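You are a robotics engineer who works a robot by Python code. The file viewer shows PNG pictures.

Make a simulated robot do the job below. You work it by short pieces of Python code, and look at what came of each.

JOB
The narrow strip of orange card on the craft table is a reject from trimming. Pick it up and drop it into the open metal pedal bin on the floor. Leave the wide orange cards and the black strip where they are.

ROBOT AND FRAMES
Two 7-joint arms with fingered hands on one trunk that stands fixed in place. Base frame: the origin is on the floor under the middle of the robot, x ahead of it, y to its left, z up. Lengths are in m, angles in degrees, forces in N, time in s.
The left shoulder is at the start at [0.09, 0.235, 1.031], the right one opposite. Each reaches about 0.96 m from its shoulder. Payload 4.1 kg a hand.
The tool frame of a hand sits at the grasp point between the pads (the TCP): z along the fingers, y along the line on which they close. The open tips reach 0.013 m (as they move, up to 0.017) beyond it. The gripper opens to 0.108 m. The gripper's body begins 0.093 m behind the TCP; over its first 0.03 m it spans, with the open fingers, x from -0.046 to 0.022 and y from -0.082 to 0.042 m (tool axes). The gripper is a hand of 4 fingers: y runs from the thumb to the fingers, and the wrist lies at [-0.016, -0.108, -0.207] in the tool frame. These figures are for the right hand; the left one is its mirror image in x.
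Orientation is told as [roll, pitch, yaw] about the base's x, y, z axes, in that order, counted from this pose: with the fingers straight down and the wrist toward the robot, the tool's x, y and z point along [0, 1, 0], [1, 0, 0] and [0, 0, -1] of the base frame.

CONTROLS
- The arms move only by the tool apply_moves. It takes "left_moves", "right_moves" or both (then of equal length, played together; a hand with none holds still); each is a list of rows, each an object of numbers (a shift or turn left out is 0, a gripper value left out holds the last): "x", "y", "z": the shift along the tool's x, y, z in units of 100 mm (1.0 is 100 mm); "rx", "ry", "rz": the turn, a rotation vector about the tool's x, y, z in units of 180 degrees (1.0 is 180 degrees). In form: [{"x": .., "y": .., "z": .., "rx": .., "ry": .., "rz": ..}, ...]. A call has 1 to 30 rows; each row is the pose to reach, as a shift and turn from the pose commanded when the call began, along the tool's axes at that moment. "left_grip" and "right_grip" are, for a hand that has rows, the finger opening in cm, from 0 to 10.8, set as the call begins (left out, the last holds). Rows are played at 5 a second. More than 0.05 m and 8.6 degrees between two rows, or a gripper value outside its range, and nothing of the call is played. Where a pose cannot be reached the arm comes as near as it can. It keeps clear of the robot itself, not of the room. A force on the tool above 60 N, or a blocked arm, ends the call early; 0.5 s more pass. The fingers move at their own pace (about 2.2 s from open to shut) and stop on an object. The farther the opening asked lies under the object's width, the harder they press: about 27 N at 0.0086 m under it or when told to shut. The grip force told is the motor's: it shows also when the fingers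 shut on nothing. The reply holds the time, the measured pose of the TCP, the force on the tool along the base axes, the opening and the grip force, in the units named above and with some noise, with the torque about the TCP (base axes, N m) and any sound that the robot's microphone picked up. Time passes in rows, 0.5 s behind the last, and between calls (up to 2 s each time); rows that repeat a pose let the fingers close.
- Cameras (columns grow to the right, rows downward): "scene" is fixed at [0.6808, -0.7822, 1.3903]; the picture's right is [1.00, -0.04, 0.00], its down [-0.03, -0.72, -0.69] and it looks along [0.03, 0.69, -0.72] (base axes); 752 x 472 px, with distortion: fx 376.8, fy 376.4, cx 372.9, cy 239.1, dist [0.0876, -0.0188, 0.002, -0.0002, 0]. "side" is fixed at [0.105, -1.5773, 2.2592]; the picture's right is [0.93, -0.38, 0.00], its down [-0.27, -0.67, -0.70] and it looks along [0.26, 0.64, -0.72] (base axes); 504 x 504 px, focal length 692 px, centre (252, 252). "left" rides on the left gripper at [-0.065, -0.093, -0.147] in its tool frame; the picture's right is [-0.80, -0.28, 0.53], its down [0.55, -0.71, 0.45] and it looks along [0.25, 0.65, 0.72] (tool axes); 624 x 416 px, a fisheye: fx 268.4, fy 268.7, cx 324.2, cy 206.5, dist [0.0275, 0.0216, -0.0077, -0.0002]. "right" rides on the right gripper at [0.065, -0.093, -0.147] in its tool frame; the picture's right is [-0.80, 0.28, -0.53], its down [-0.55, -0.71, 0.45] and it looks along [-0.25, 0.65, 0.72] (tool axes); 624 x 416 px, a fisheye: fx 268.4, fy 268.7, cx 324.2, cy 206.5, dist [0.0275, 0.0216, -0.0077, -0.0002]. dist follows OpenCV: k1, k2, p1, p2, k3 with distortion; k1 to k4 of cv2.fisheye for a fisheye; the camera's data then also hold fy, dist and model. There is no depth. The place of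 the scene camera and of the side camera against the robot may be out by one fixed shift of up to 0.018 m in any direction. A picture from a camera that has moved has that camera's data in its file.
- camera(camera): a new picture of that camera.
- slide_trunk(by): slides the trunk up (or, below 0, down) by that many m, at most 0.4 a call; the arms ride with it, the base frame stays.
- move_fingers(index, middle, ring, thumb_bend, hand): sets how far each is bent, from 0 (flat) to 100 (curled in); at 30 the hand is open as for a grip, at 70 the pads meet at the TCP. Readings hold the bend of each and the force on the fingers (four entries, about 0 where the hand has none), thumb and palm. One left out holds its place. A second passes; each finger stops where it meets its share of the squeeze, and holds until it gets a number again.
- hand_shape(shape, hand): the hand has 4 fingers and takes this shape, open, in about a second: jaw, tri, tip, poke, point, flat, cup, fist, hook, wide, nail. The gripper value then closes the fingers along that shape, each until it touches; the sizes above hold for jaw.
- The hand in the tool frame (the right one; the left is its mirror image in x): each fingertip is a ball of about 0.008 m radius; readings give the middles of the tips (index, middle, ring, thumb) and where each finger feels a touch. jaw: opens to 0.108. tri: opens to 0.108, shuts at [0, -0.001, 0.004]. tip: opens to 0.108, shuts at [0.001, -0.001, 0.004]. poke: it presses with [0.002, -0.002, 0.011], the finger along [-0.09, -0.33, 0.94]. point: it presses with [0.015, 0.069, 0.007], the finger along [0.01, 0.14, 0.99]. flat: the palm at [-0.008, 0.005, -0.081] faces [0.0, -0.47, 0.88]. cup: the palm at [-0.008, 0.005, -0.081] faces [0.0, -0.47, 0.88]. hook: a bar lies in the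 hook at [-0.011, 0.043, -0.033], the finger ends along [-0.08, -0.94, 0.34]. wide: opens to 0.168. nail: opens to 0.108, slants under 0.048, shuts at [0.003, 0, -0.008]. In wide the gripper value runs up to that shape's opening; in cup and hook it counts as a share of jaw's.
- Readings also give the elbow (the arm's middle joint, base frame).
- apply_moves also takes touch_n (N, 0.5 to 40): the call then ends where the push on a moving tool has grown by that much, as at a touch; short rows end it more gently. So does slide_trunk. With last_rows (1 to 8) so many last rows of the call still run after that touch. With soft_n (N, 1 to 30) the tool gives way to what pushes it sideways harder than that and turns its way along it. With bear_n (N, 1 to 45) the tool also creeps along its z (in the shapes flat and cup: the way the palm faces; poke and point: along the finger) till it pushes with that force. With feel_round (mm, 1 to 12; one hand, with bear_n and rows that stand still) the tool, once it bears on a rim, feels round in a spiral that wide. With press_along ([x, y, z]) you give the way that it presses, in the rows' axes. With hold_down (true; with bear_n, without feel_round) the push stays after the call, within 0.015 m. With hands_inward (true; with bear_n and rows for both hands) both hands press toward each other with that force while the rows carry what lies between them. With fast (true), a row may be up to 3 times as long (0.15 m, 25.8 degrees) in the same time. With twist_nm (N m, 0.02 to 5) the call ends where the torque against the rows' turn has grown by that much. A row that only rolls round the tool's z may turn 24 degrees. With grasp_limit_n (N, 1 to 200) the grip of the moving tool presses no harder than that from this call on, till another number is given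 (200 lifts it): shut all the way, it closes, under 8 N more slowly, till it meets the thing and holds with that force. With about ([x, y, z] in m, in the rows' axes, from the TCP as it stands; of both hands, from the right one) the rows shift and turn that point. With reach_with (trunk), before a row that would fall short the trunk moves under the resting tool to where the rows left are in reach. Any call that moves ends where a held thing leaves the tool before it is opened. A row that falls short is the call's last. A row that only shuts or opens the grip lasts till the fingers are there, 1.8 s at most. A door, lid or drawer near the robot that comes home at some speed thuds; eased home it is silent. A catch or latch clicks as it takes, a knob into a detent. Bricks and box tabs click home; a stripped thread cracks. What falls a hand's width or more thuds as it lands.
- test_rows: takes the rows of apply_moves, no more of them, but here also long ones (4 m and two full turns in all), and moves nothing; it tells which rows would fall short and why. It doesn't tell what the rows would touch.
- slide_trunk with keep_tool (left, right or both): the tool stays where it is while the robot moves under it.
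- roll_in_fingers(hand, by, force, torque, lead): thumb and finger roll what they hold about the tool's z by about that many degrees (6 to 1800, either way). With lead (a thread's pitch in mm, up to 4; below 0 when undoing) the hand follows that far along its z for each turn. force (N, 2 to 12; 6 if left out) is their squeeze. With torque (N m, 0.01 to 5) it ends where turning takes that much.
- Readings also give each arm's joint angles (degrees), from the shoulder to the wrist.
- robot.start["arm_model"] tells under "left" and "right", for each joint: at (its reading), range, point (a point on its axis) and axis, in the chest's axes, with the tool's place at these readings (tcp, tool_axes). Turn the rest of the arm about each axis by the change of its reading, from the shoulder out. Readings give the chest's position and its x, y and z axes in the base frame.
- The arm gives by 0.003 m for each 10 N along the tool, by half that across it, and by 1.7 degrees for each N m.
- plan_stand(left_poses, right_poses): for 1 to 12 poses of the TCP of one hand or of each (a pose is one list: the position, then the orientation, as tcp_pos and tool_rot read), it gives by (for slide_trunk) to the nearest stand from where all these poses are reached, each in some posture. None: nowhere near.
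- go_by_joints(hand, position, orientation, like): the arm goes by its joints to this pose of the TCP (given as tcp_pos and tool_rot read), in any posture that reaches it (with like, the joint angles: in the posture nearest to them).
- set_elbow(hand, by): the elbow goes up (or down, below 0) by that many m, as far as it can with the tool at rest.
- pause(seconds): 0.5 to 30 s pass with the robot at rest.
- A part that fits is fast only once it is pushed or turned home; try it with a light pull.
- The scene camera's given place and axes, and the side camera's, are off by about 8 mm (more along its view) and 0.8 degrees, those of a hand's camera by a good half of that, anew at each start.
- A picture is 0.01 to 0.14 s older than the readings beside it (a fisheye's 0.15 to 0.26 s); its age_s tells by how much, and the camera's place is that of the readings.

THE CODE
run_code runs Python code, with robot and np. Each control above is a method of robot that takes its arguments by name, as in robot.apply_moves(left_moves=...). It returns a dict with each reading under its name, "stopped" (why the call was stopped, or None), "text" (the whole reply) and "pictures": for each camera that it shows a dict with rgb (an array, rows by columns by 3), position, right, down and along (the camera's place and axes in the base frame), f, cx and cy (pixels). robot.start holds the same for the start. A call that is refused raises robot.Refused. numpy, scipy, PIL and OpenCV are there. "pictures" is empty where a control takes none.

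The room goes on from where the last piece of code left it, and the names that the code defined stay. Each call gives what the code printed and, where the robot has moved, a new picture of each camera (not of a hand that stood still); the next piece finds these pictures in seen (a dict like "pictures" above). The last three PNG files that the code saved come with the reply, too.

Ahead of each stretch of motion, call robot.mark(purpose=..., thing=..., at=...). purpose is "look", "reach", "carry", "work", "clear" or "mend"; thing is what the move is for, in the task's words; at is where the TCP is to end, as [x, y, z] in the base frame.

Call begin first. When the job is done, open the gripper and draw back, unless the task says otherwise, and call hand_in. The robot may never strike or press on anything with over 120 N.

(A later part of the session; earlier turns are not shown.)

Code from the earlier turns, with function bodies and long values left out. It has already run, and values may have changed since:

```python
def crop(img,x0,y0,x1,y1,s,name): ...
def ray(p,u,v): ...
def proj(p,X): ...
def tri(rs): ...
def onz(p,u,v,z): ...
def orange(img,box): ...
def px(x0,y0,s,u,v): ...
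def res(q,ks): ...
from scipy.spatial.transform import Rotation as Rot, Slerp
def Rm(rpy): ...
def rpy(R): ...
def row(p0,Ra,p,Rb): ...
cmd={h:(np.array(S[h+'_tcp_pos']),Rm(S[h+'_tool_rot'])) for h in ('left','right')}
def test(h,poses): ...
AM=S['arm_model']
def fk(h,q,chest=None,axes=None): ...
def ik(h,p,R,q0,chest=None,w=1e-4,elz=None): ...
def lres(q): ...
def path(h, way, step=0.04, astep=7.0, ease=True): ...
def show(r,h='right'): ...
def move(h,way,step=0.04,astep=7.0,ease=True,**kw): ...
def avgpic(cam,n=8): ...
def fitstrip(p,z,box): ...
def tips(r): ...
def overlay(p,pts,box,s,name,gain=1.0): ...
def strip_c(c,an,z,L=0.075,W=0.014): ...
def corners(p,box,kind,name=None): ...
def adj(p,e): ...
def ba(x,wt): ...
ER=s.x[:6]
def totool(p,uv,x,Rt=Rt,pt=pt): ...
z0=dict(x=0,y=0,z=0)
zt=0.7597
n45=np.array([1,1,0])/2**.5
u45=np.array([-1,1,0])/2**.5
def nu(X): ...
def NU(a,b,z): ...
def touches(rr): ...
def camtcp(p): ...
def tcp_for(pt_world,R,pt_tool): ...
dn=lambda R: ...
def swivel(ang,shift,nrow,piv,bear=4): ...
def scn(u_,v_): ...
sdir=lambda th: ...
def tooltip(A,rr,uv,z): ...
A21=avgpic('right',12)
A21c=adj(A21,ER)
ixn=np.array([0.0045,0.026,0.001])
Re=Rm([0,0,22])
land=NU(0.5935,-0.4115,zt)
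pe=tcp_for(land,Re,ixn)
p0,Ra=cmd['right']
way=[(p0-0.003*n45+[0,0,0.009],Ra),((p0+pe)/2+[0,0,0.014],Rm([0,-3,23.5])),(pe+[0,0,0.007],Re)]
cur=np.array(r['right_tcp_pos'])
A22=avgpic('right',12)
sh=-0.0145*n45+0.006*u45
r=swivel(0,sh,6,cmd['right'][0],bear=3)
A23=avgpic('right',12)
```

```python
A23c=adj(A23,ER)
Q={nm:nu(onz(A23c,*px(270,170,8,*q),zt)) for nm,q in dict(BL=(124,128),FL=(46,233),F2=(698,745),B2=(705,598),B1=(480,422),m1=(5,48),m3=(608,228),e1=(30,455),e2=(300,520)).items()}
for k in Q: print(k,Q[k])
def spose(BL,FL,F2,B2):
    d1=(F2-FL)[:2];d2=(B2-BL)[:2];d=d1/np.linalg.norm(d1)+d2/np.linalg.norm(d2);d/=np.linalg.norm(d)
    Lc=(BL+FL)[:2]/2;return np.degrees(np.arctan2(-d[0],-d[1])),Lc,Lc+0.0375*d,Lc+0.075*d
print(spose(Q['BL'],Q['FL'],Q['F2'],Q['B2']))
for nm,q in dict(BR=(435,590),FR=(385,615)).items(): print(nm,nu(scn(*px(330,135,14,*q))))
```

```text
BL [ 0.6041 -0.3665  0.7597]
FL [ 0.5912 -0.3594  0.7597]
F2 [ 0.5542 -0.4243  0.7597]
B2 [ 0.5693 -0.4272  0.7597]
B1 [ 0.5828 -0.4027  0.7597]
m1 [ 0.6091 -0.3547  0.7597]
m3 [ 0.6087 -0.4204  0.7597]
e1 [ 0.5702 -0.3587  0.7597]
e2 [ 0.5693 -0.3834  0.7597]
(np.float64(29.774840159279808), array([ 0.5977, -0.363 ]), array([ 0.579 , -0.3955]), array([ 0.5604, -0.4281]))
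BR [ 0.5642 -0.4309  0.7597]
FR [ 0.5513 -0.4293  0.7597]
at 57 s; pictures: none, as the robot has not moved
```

```python
p0,Ra=cmd['right'];t0=np.array([0.5808,-0.4073])
wp=[(0.5805,-0.413),(0.578,-0.419),(0.5755,-0.4195),(0.575,-0.4155),(0.575,-0.412),(0.575,-0.4085),(0.575,-0.406)]
rows=[row(p0,Ra,p0+(a-t0[0])*n45+(b-t0[1])*u45,Ra) for a,b in wp]
r=robot.apply_moves(right_moves=rows,bear_n=3)
cmd['right']=(np.array(r['right_tcp_pos']),Re);show(r);touches(r);r24=r
A24=avgpic('right',12)
overlay(A24,[],(270,170,390,290),8,'a.png',1.6)
overlay(avgpic('scene',12),[],(330,135,390,190),14,'b.png',1.0)
```

```text
stopped: None t 59.1
  right_tcp_pos [0.6695, 0.1048, 0.761]
  right_tool_rot [-0.1, -0.4, 21.9]
  right_force [1.0, -0.4, 3.6]
  right_ft_torque [0.07, -0.1, -0.05]
  right_gripper_width 0.0445
  right_grasp_force 0.2
  right_shape nail
  right_bend [59.0, 93.0, 95.0, 30.0]
  right_finger forces [3.7, 0.0, 0.0, 0.1, 0.1, 0.1]
  right_fingertips [[-0.0006, 0.0306, -0.0078], [-0.0098, -0.0038, -0.0506], [-0.0269, -0.0067, -0.0603], [-0.001, -0.0304, -0.0094]]
  right_touch [[0.0034, 0.0288, 0.0008], None, None, None]
  right_joint angles [59.8, 12.6, -52.8, 93.9, 28.7, -86.8, 51.9]
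  right_elbow [0.4277, -0.2344, 0.8484]
  right joints allow a turn about the tool's z of [60.0, -110.0]
  chest position [0.005, 0.0003, 1.0198]
tcp [ 0.5475 -0.3993  0.761 ] touch [array([ 0.5753, -0.4075,  0.7604])] tips [array([ 0.5754, -0.4118,  0.769 ]), array([ 0.5191, -0.3883,  0.7702])]
at 59 s; pictures: scene, right, side, a.png, b.png
```

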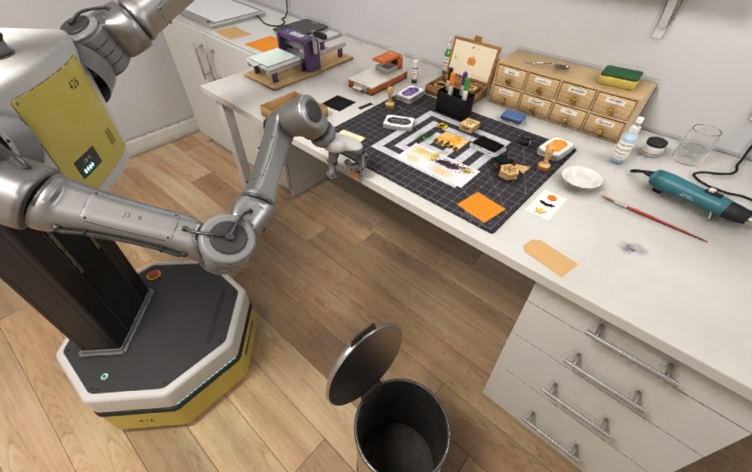

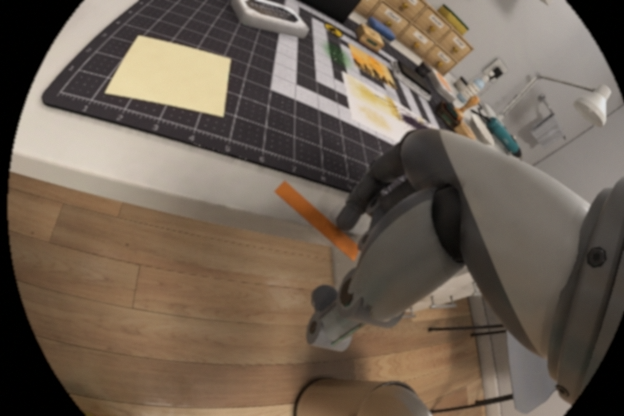

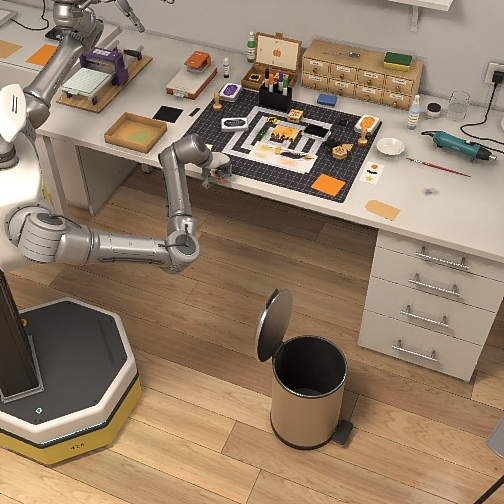

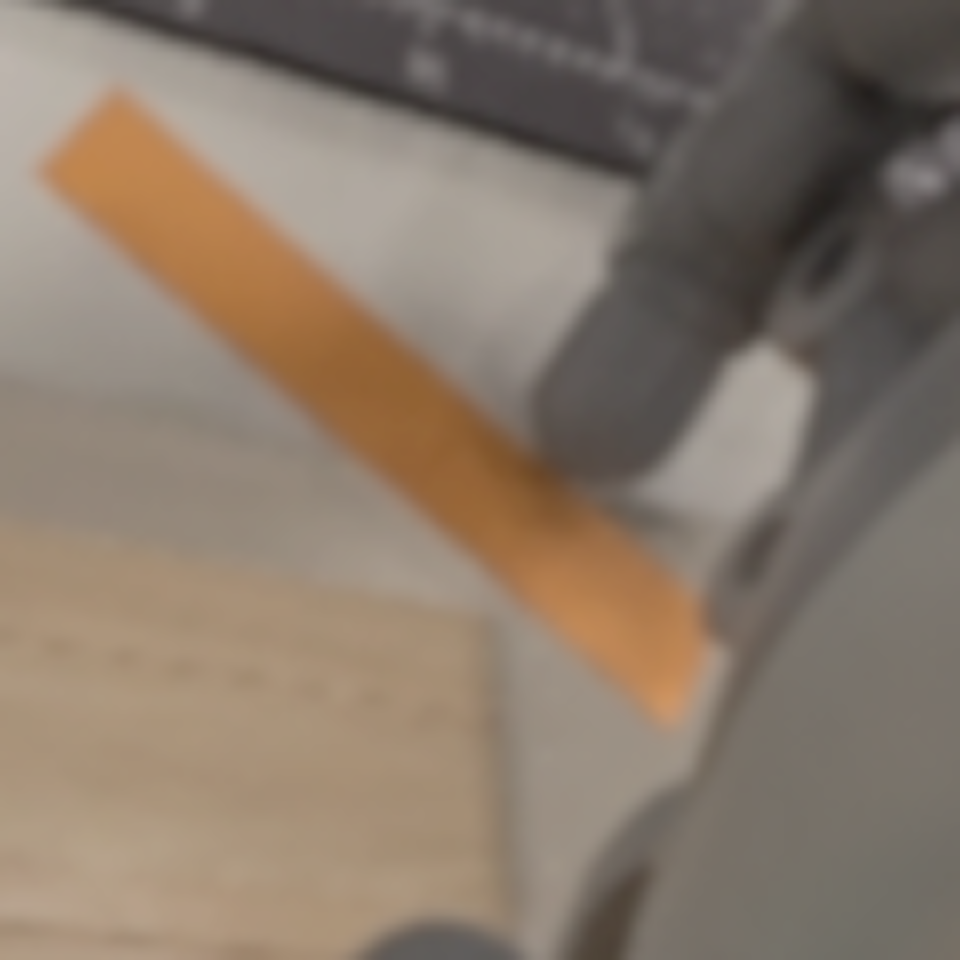

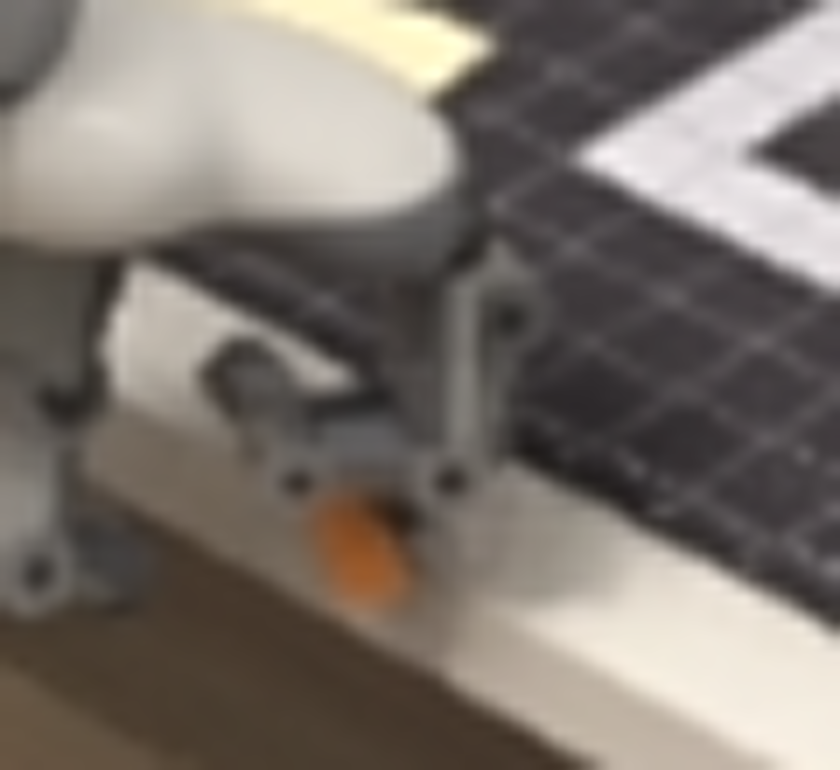

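```python
A24c=adj(A24,ER)
Q={nm:nu(onz(A24c,*px(270,170,8,*q),zt)) for nm,q in dict(BL=(120,83),FL=(34,172),F2=(672,736),B2=(705,605),m1=(75,3),m3=(630,180),e1=(20,383),e2=(290,452),e3=(680,520)).items()}
for k in Q: print(k,Q[k])
print(spose(Q['BL'],Q['FL'],Q['F2'],Q['B2']), np.linalg.norm(Q['FL']-Q['F2']))
for nm,q in dict(BR=(418,590),FR=(362,618)).items(): print(nm,nu(scn(*px(330,135,14,*q))))
```

```text
BL [ 0.6046 -0.3663  0.7597]
FL [ 0.5926 -0.3583  0.7597]
F2 [ 0.5499 -0.4219  0.7597]
B2 [ 0.5638 -0.4278  0.7597]
m1 [ 0.6122 -0.3615  0.7597]
m3 [ 0.6114 -0.425   0.7597]
e1 [ 0.5718 -0.3578  0.7597]
e2 [ 0.5709 -0.383   0.7597]
e3 [ 0.5724 -0.4259  0.7597]
(np.float64(33.68581716511956), array([ 0.5986, -0.3623]), array([ 0.5778, -0.3935]), array([ 0.557 , -0.4247])) 0.07663512513140865
BR [ 0.5619 -0.4284  0.7597]
FR [ 0.5475 -0.4266  0.7597]
at 59 s; pictures: none, as the robot has not moved
```

```python
PIN=NU(0.5555,-0.421,0.7605)
qn=np.array(r24['right_joint angles']);chn=np.array(r24['chest position'])
pc_t=np.array([0.001,-0.001,0.004])
for yaw in (45,55):
  for pit in (-85,-90):
    R=Rm([0,pit,yaw]);p=tcp_for(PIN,R,pc_t)
    for ez in (0.70,0.74,0.78,0.82):
        q,e,pts=ik('right',p,R,np.array([35,10,-40,60,-30,55,55.]),chest=chn,elz=ez);print(yaw,pit,ez,q.round(0),round(e,4),pts[3])
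Rp=Rm([0,-88,50]);ppin=tcp_for(PIN,Rp,pc_t);ppre=ppin-0.05*Rp[:,2]
qp,e,pts=ik('right',ppre,Rp,np.array([35,10,-40,60,-30,55,55.]),chest=chn,elz=0.72);print(qp,e)
for s in np.linspace(0,1,11):
    a,b,pts=fk('right',qn+(qp-qn)*s,chn);print(round(s,1),nu(a),rpy(b).round(0))
```

```text
45 -85 0.7 [ 29.  14. -48.  85.  44.  30. -16.] 0.0 [ 0.2837 -0.2883  0.7   ]
45 -85 0.74 [ 37.  22. -61.  88.  67.  39. -29.] 0.0 [ 0.3265 -0.3263  0.74  ]
45 -85 0.78 [ 45.  26. -72.  89.  79.  48. -34.] 0.0 [ 0.362 -0.341  0.78 ]
45 -85 0.82 [ 52.  28. -82.  89.  88.  58. -35.] 0.0 [ 0.3931 -0.3417  0.82  ]
45 -90 0.7 [ 30.  12. -49.  79.  38.  39. -11.] 0.0 [ 0.2867 -0.2745  0.7   ]
45 -90 0.74 [ 38.  20. -63.  82.  62.  47. -24.] 0.0 [ 0.3311 -0.3128  0.74  ]
45 -90 0.78 [ 46.  24. -75.  84.  75.  56. -29.] 0.0 [ 0.3673 -0.3259  0.78  ]
45 -90 0.82 [ 54.  25. -87.  84.  85.  66. -31.] 0.0 [ 0.3987 -0.3242  0.82  ]
55 -85 0.7 [ 30.  10. -43.  73.  12.  37.  19.] 0.0 [ 0.2879 -0.267   0.7   ]
55 -85 0.74 [ 37.  20. -59.  79.  45.  39.  -3.] 0.0 [ 0.3292 -0.3187  0.74  ]
55 -85 0.78 [ 45.  25. -71.  82.  63.  46. -13.] 0.0 [ 0.3629 -0.3388  0.78  ]
55 -85 0.82 [ 52.  28. -82.  83.  75.  55. -17.] 0.0 [ 0.3927 -0.3429  0.82  ]
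55 -90 0.7 [ 30.   8. -42.  67.  12.  45.  18.] 0.0 [ 0.2897 -0.2503  0.7   ]
55 -90 0.74 [ 38.  18. -61.  74.  44.  48.  -1.] 0.0 [ 0.3335 -0.3044  0.74  ]
55 -90 0.78 [ 46.  23. -74.  77.  61.  55. -10.] 0.0 [ 0.3683 -0.3229  0.78  ]
55 -90 0.82 [ 54.  25. -86.  78.  74.  64. -15.] 0.0 [ 0.3986 -0.3245  0.82  ]
[ 30.0478  24.0175 -56.3927  89.7853  48.2623  39.3982 -12.4631] 2.7728646292679703e-07
0.0 [ 0.5463 -0.3969  0.766 ] [-0. -1. 22.]
0.1 [ 0.5625 -0.3826  0.7466] [ 4. -5. 31.]
0.2 [ 0.575  -0.369   0.7332] [  8. -11.  39.]
0.3 [ 0.5836 -0.3577  0.7257] [ 11. -19.  45.]
0.4 [ 0.5882 -0.3501  0.7236] [ 12. -28.  49.]
0.5 [ 0.5883 -0.3475  0.7262] [ 13. -38.  52.]
0.6 [ 0.5835 -0.3508  0.7324] [ 12. -48.  53.]
0.7 [ 0.5732 -0.3607  0.7407] [ 11. -58.  54.]
0.8 [ 0.5566 -0.3771  0.7497] [  9. -69.  53.]
0.9 [ 0.5331 -0.3995  0.7577] [  5. -79.  51.]
1.0 [ 0.5019 -0.4267  0.7634] [ -0. -88.  50.]
at 59 s; pictures: none, as the robot has not moved
```

```python
def simrows(h,rows,q,ch,verbose=True):
    p0,Ra=cmd[h];out=[];q=np.array(q,float);lo,hi=np.array(AM[h]['range']).T
    a0=fk(h,q,ch)[0];off=a0-p0;pp,RR=p0,Ra
    for rw in rows:
        p=p0+Ra@np.array([rw['x'],rw['y'],rw['z']])/10;R=Ra@Rot.from_rotvec(np.pi*np.array([rw['rx'],rw['ry'],rw['rz']])).as_matrix()
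        sl=Slerp([0,1],Rot.from_matrix([RR,R]))
        for s in (0.33,0.66,1):
            for it in range(3):
                a,b,_=fk(h,q,ch);e=np.r_[pp+(p-pp)*s+off-a,0.3*Rot.from_matrix(sl(s).as_matrix()@b.T).as_rotvec()]
                J=np.zeros((6,7))
                for j in range(7):
                    d=q.copy();d[j]+=0.1;a2,b2,_=fk(h,d,ch);J[:,j]=np.r_[a2-a,0.3*Rot.from_matrix(b2@b.T).as_rotvec()]/np.radians(0.1)
                q=np.clip(q+np.degrees(J.T@np.linalg.solve(J@J.T+1e-4*np.eye(6),e)),lo,hi)
        pp,RR=p,R;out.append(q.copy())
        if verbose: print(q.round(0),round(np.linalg.norm(e),4),fk(h,q,ch)[2][3].round(2))
    return out
p0,Ra=cmd['right']
way=[(p0+0.002*n45-0.003*u45+[0,0,0.014],Ra),(NU(0.518,-0.412,0.785),Rm([0,-24,32])),(NU(0.503,-0.42,0.774),Rm([0,-57,43])),(ppre,Rp)]
rows=path('right',way,step=0.012,astep=7);print(len(rows))
simrows('right',rows,qn,chn)
print(robot.test_rows(right_moves=rows)['text'])
```

```text
17
[ 61.  13. -52.  93.  30. -87.  52.] 0.0 [ 0.43 -0.23  0.85]
[ 61.  13. -52.  95.  29. -87.  51.] 0.0 [ 0.43 -0.24  0.85]
[ 58.  16. -52. 100.  25. -83.  51.] 0.0 [ 0.42 -0.26  0.84]
[ 54.  18. -53. 105.  20. -78.  50.] 0.0 [ 0.41 -0.28  0.82]
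[ 50.  21. -53. 109.  15. -72.  50.] 0.0 [ 0.4  -0.3   0.81]
[ 47.  23. -54. 111.  10. -65.  49.] 0.0 [ 0.38 -0.32  0.79]
[ 43.  24. -53. 112.   5. -57.  49.] 0.0 [ 0.36 -0.33  0.77]
[ 38.  24. -52. 111.  -1. -48.  49.] 0.0 [ 0.34 -0.34  0.76]
[ 34.  24. -50. 110.  -6. -39.  48.] 0.0 [ 0.31 -0.35  0.74]
[ 29.  23. -48. 107. -11. -28.  48.] 0.0 [ 0.29 -0.34  0.72]
[ 25.  20. -44. 104. -16. -17.  46.] 0.0 [ 0.26 -0.33  0.7 ]
[ 21.  16. -40. 100. -18.  -6.  44.] 0.0 [ 0.24 -0.31  0.68]
[ 18.  12. -36.  95. -19.   5.  41.] 0.0 [ 0.22 -0.29  0.67]
[ 17.   8. -32.  90. -18.  16.  37.] 0.0 [ 0.21 -0.27  0.66]
[ 17.   6. -30.  85. -16.  26.  34.] 0.0 [ 0.21 -0.25  0.66]
[ 17.   4. -29.  81. -14.  34.  31.] 0.0 [ 0.21 -0.24  0.66]
[ 18.   3. -28.  78. -13.  37.  30.] 0.0 [ 0.22 -0.24  0.66]
every row is in reach
right fingertips at the last pose, as now bent (base frame): [[0.652, 0.05, 0.793], [0.63, 0.009, 0.76], [0.638, -0.009, 0.757], [0.65, 0.046, 0.732]]
at 59 s; pictures: scene, side
```

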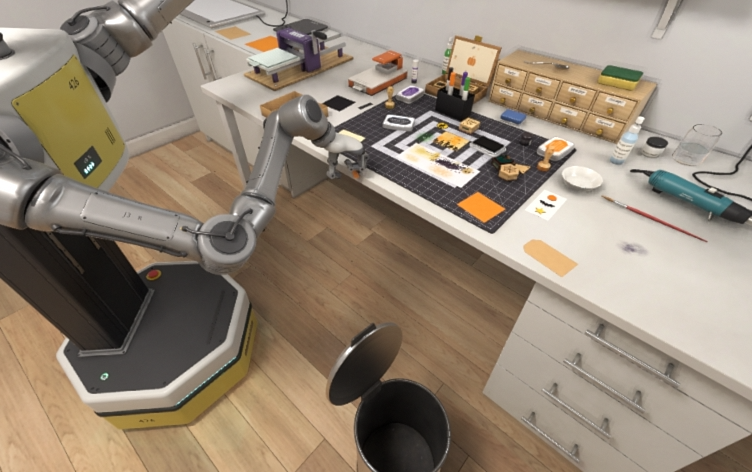

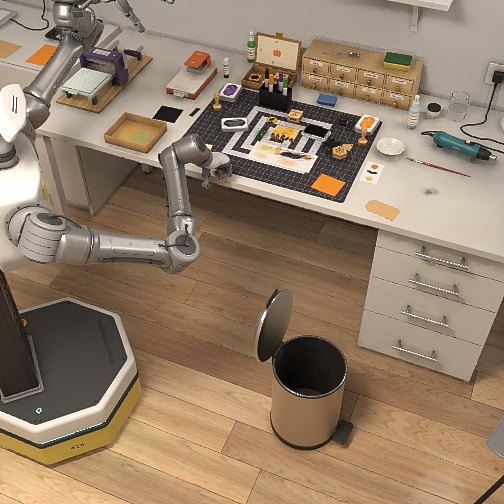

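```python
away=0.83*n45-0.55*u45
way=[(p0+0.004*away+[0,0,0.018],Ra),(NU(0.518,-0.412,0.788),Rm([0,-24,32])),(NU(0.503,-0.42,0.776),Rm([0,-57,43])),(ppre,Rp)]
rows=[row(p0,Ra,p0+0.003*away+[0,0,0.003],Ra)]+path('right',way,step=0.013,astep=7)[1:]
robot.mark(purpose='reach',thing='narrow strip of orange card',at=[float(v) for v in ppin])
r=robot.apply_moves(right_moves=rows);cmd['right']=(ppre,Rp);print(r['stopped'],r['right_tcp_pos'],ppre)
r=robot.hand_shape(shape='tip',hand='right');show(r);r25=r
A25=avgpic('right',12)
overlay(A25,[],(240,180,400,340),6,'a.png',1.4)
overlay(avgpic('scene',12),[],(330,135,390,190),14,'b.png',1.0)
```

```text
None [0.6556, 0.053, 0.7621] [0.6566 0.0531 0.7634]
stopped: None t 64.5
  right_tcp_pos [0.6556, 0.0531, 0.7623]
  right_tool_rot [-1.8, -87.9, 51.7]
  right_force [-1.1, 0.2, -0.2]
  right_ft_torque [-0.01, -0.01, 0.02]
  right_gripper_width 0.103
  right_grasp_force 0.1
  right_shape tip
  right_bend [32.0, 93.0, 95.0, 32.0]
  right_finger forces [0.0, 0.0, 0.0, 0.1, 0.0, 0.1]
  right_fingertips [[-0.0001, 0.0579, 0.0044], [-0.0098, -0.0038, -0.0506], [-0.0269, -0.0067, -0.0603], [-0.0068, -0.0601, 0.0024]]
  right_joint angles [17.9, 3.7, -29.0, 78.1, -11.7, 37.6, 29.1]
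  right_elbow [0.2164, -0.2394, 0.6603]
  chest position [0.003, 0.0015, 1.0173]
at 64 s; pictures: scene, right, side, a.png, b.png
```

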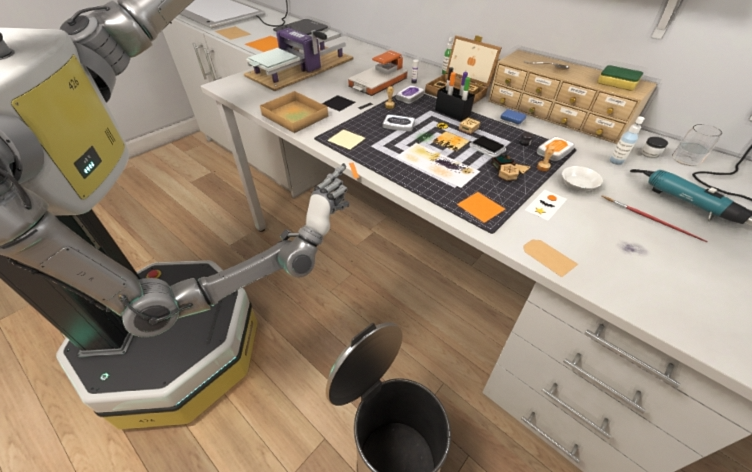

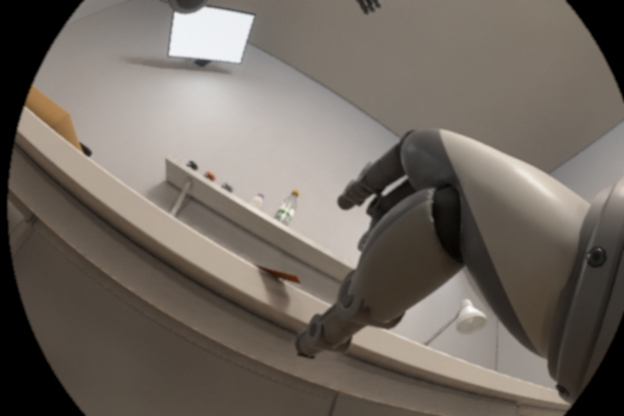

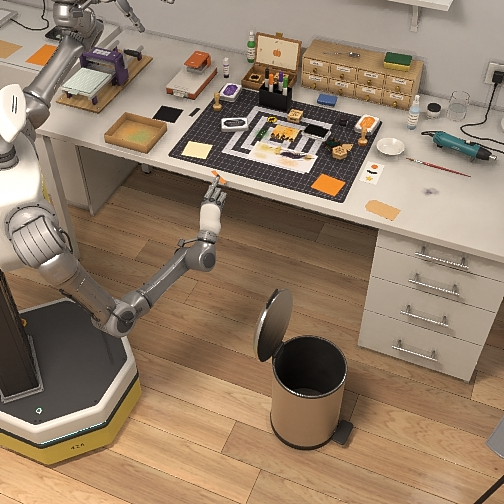

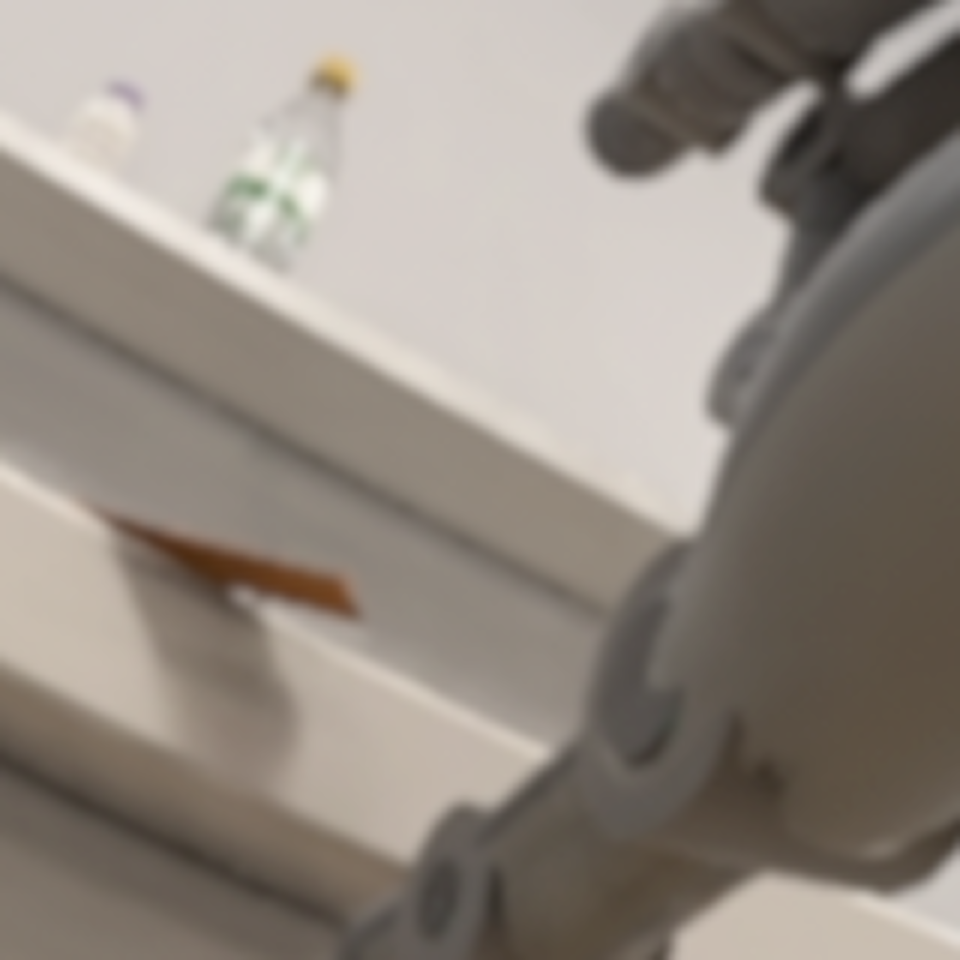

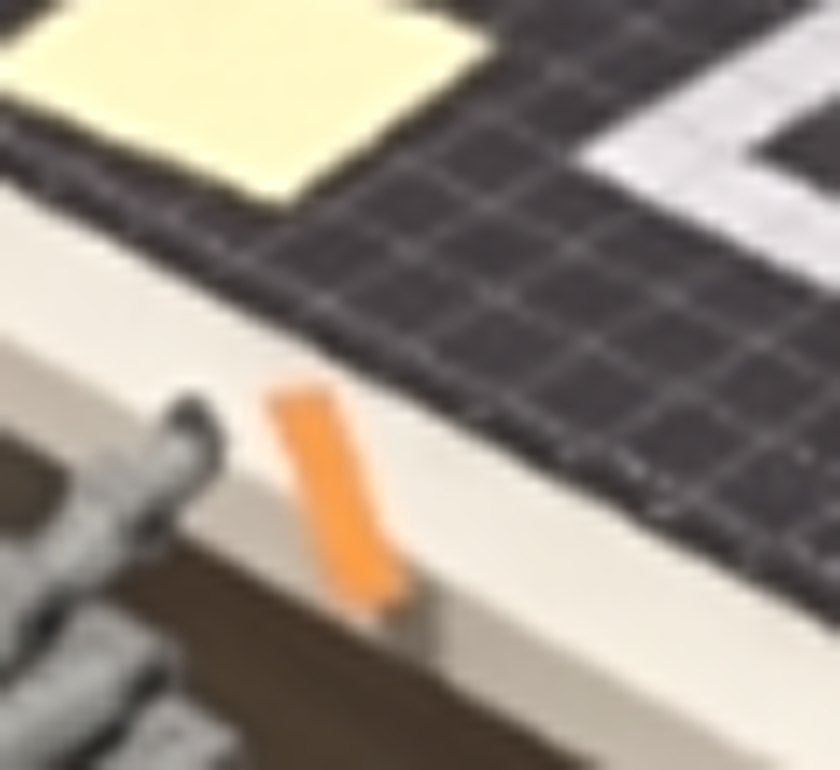

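```python
A25c=adj(A25,ER)
for nm,q in dict(FR=(343,572),BR=(364,618),Fx=(80,500),Bx=(228,588),e=(540,745)).items():
    print(nm,nu(onz(A25c,*px(240,180,6,*q),zt)))
print('FR tri',tri([ray(A25c,*px(240,180,6,343,572)),ray(A24c,*px(270,170,8,672,736))]),nu(tri([ray(A25c,*px(240,180,6,343,572)),ray(A24c,*px(270,170,8,672,736))])[0]))
cmd['right']=(np.array(r25['right_tcp_pos']),Rp)
tg=ppin-0.022*Rp[:,2]
r=move('right',[(tg,Rp)],step=0.0035,right_grip=2.0);show(r);touches(r);r26=r
A26=avgpic('right',12)
overlay(adj(A26,ER),tips(r)[[0,3]],(260,210,370,320),9,'a.png',1.4)
overlay(avgpic('scene',12),[],(330,145,390,200),14,'b.png',1.0)
```

```text
FR [ 0.5407 -0.4177  0.7597]
BR [ 0.5517 -0.4255  0.7597]
Fx [ 0.5628 -0.3844  0.7597]
Bx [ 0.5657 -0.4091  0.7597]
e [ 0.566  -0.4622  0.7597]
FR tri (array([0.6845, 0.0913, 0.7629]), [0.0002, 0.0002]) [ 0.5485 -0.4194  0.7629]
stopped: None t 67.0
  right_tcp_pos [0.6753, 0.0767, 0.7609]
  right_tool_rot [-1.6, -87.9, 51.6]
  right_force [-0.6, 1.1, 0.2]
  right_ft_torque [-0.02, 0.0, -0.01]
  right_gripper_width 0.0207
  right_grasp_force 0.0
  right_shape tip
  right_bend [62.0, 93.0, 95.0, 62.0]
  right_finger forces [0.0, 0.0, 0.0, 0.0, 0.0, 0.0]
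  right_fingertips [[0.0015, 0.0183, 0.0044], [-0.0095, -0.004, -0.0497], [-0.0269, -0.0067, -0.0603], [-0.001, -0.0193, 0.0037]]
  right_joint angles [21.4, 1.2, -28.9, 72.9, -10.6, 38.5, 27.4]
  right_elbow [0.2374, -0.2195, 0.6698]
  right joints allow a turn about the tool's z of [20.0, -210.0]
  chest position [0.0031, 0.0016, 1.0173]
tcp [ 0.5317 -0.4233  0.7609] touch [] tips [array([ 0.5367, -0.4213,  0.779 ]), array([ 0.5348, -0.424 ,  0.7415])]
at 67 s; pictures: scene, right, side, a.png, b.png
```

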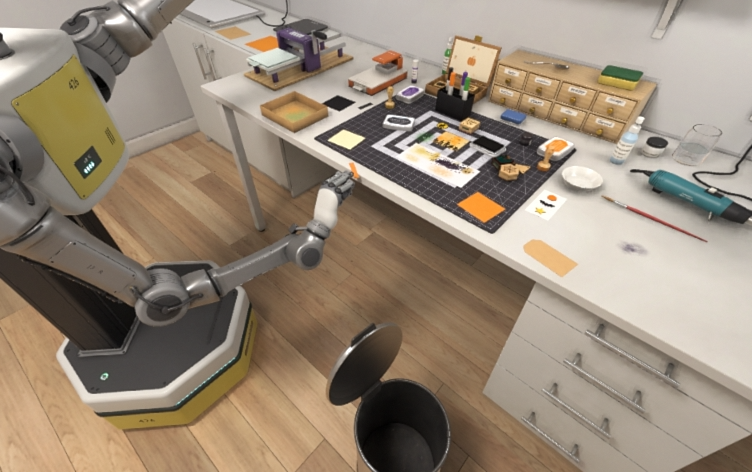

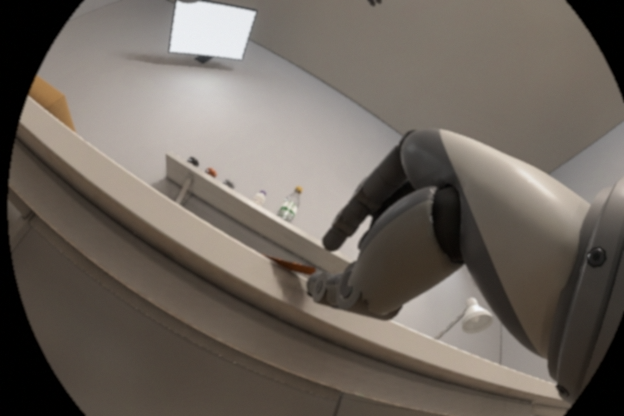

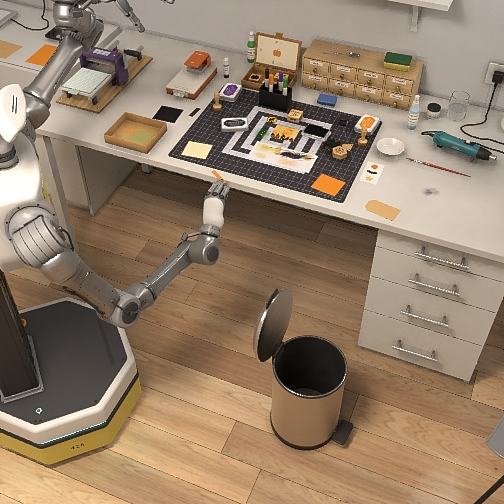

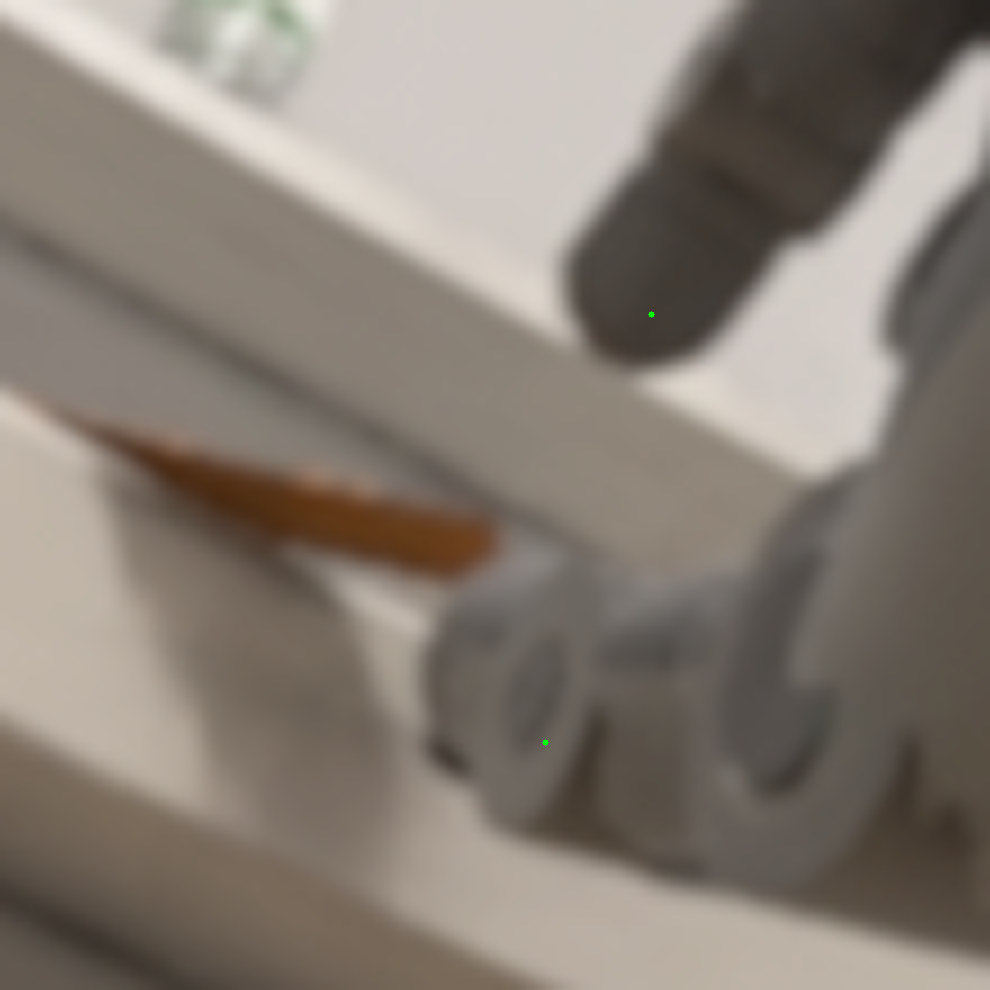

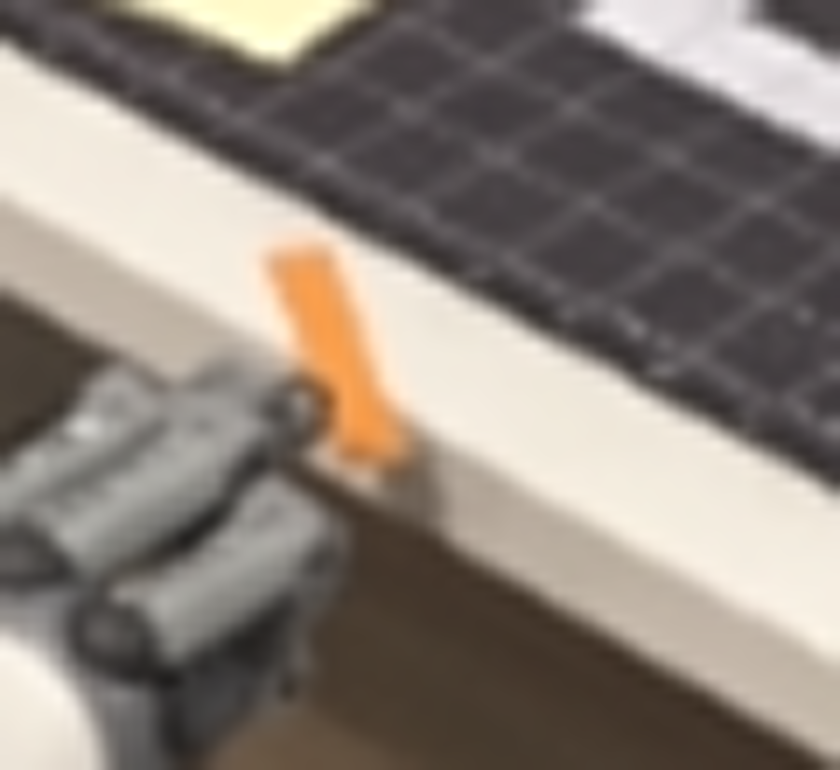

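```python
PIN=NU(0.5575,-0.4192,0.762)
ppin=tcp_for(PIN,Rp,pc_t)
cmd['right']=(np.array(r26['right_tcp_pos']),Rp)
r=move('right',[(ppin,Rp)],step=0.005,touch_n=3);show(r);touches(r);r27=r
A27=avgpic('right',12)
overlay(adj(A27,ER),tips(r)[[0,3]],(270,210,370,320),9,'a.png',1.4)
overlay(avgpic('scene',12),[],(330,145,390,200),14,'b.png',1.0)
overlay(avgpic('side',12),[],(200,160,245,200),20,'c.png',1.0)
```

```text
stopped: None t 68.9
  right_tcp_pos [0.6894, 0.0938, 0.7642]
  right_tool_rot [-1.5, -87.9, 51.5]
  right_force [-1.0, -0.3, 0.1]
  right_ft_torque [-0.01, 0.0, 0.03]
  right_gripper_width 0.0207
  right_grasp_force 0.1
  right_shape tip
  right_bend [62.0, 93.0, 95.0, 62.0]
  right_finger forces [0.0, 0.1, 0.0, 0.0, 0.0, 0.0]
  right_fingertips [[0.0015, 0.0183, 0.0044], [-0.0095, -0.004, -0.0497], [-0.0269, -0.0067, -0.0603], [-0.001, -0.0193, 0.0037]]
  right_joint angles [24.2, -0.7, -28.7, 69.1, -9.8, 39.0, 26.2]
  right_elbow [0.2516, -0.2079, 0.6785]
  right joints allow a turn about the tool's z of [10.0, -220.0]
  chest position [0.0032, 0.0017, 1.0173]
tcp [ 0.5538 -0.4212  0.7642] touch [] tips [array([ 0.5587, -0.4192,  0.7823]), array([ 0.5569, -0.4219,  0.7448])]
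at 69 s; pictures: scene, right, side, a.png, b.png, c.png
```

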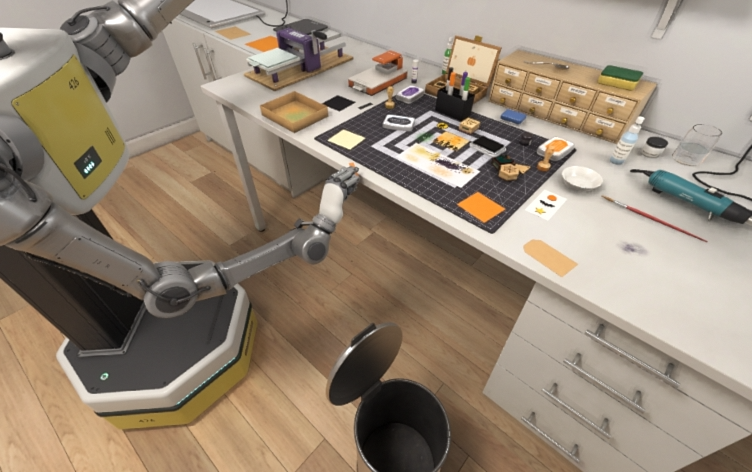

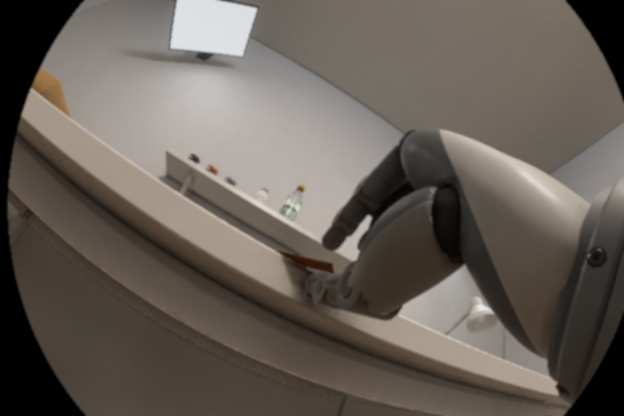

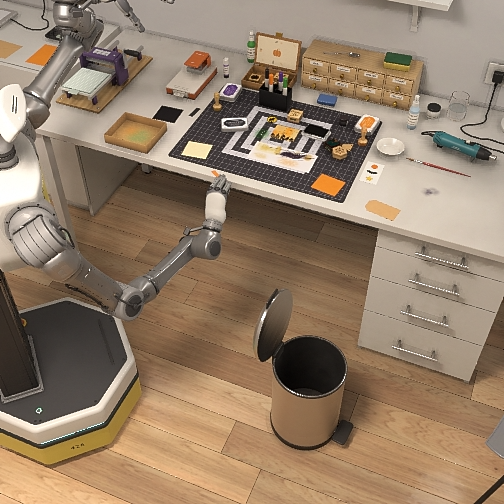

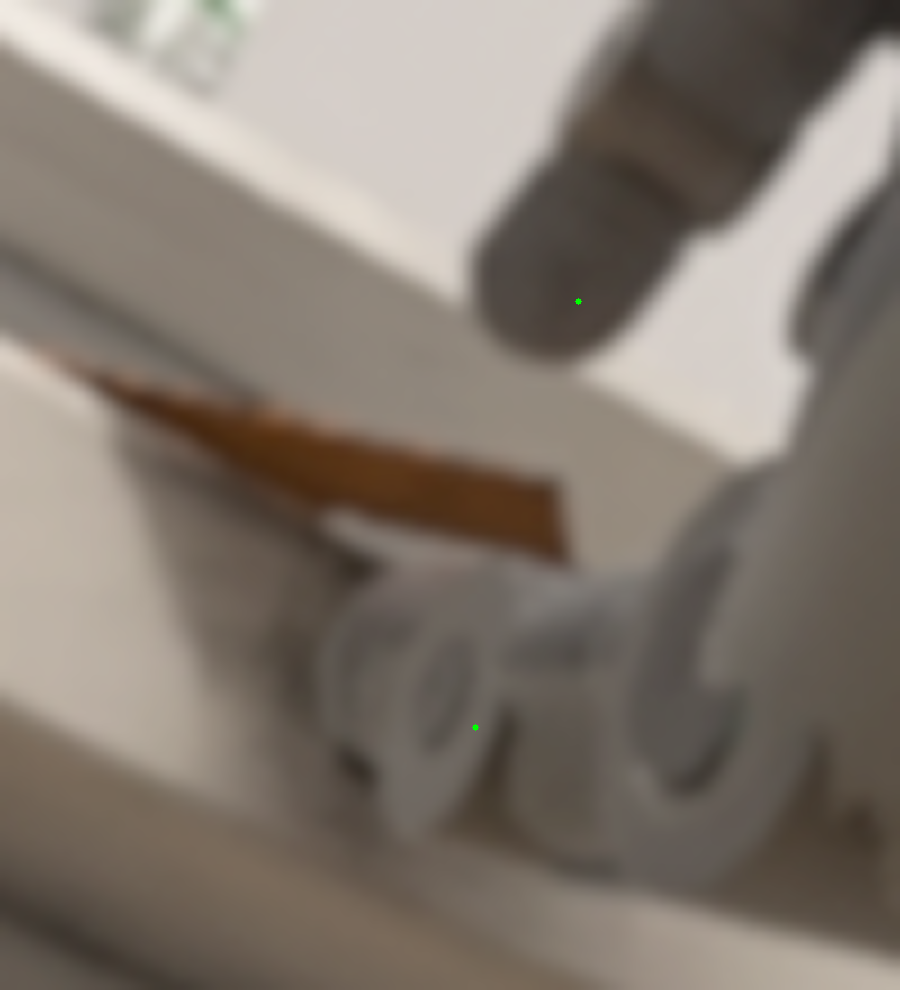

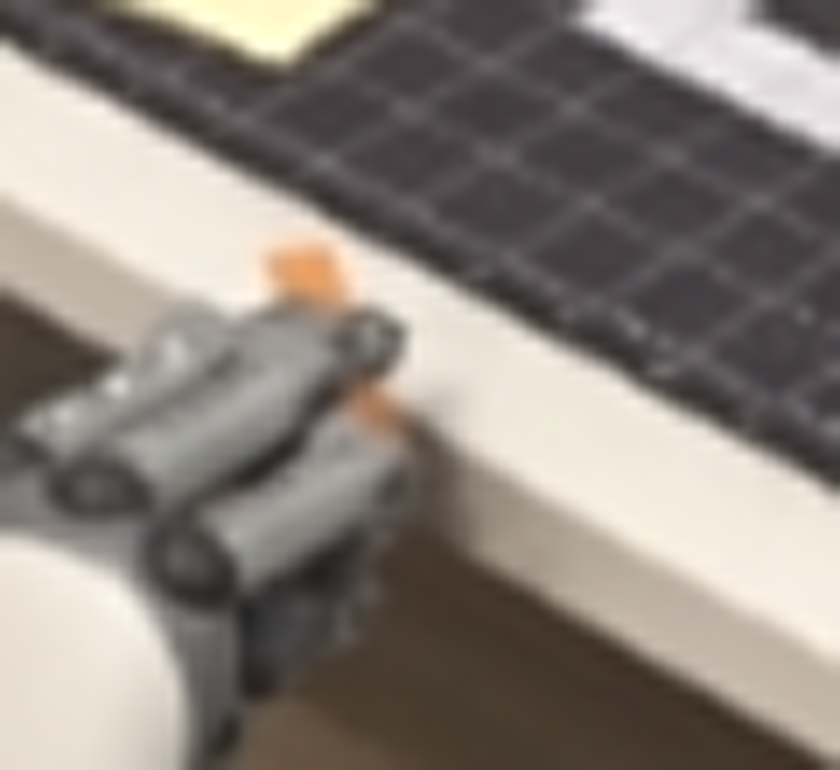

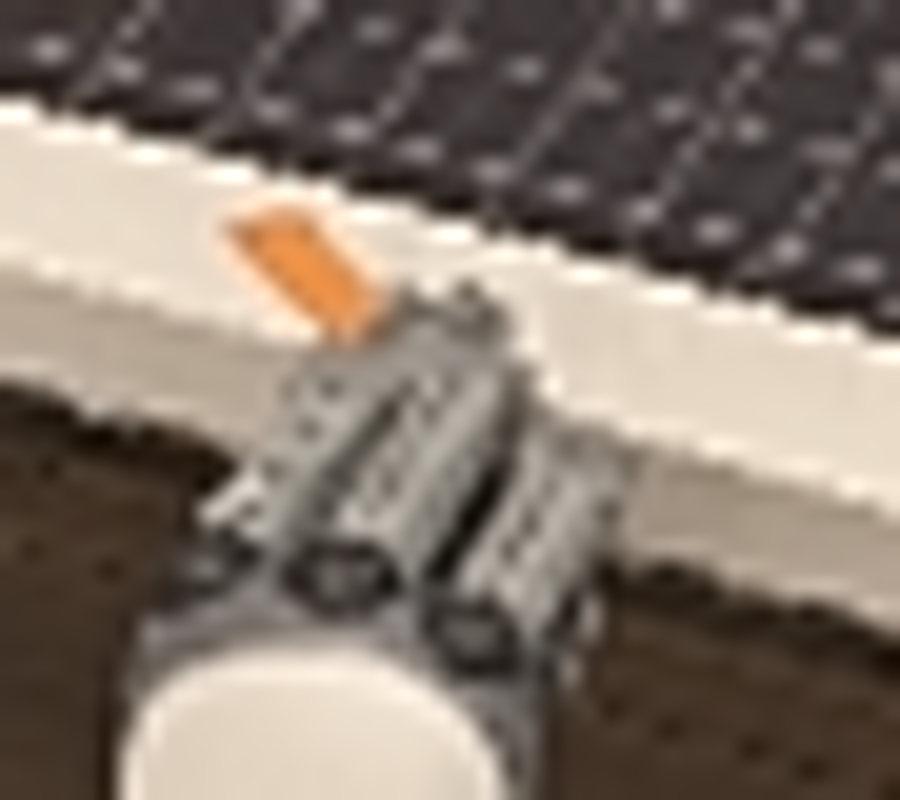

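```python
p0,Ra=cmd['right']
r=robot.apply_moves(right_moves=[row(p0,Ra,p0-[0,0,0.001],Ra)]*8,right_grip=0,grasp_limit_n=5)
cmd['right']=(p0-[0,0,0.001],Ra)
show(r);touches(r);r28=r
A28=avgpic('right',12)
overlay(A28,[],(270,210,370,320),9,'a.png',1.4)
overlay(avgpic('scene',12),[],(330,145,390,200),14,'b.png',1.0)
```

```text
stopped: None t 70.9
  right_tcp_pos [0.6881, 0.0931, 0.765]
  right_tool_rot [-1.7, -87.8, 51.6]
  right_force [0.4, -1.0, 0.0]
  right_mean force [0.18, -0.1, 0.17]
  right_ft_torque [-0.03, -0.03, 0.01]
  right_gripper_width 0.0003
  right_grasp_force 4.8
  right_shape tip
  right_bend [69.0, 97.0, 99.0, 70.0]
  right_finger forces [5.1, 0.1, 0.0, 0.1, 4.9, 0.0]
  right_fingertips [[0.0016, 0.004, 0.0051], [-0.0091, -0.004, -0.0575], [-0.0272, -0.0069, -0.066], [0.0007, -0.0079, 0.0033]]
  right_touch [[0.002, -0.001, 0.0047], None, None, [0.0006, -0.0013, 0.005]]
  right_joint angles [24.1, -0.7, -28.7, 68.9, -9.8, 39.1, 26.1]
  right_elbow [0.2516, -0.2079, 0.6785]
  right joints allow a turn about the tool's z of [10.0, -220.0]
  chest position [0.0032, 0.0017, 1.0173]
tcp [ 0.5524 -0.4207  0.765 ] touch [array([ 0.5569, -0.4183,  0.7638]), array([ 0.5573, -0.4197,  0.7635])] tips [array([ 0.5575, -0.4187,  0.7688]), array([ 0.5553, -0.4198,  0.757 ])]
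at 71 s; pictures: scene, right, side, a.png, b.png
```

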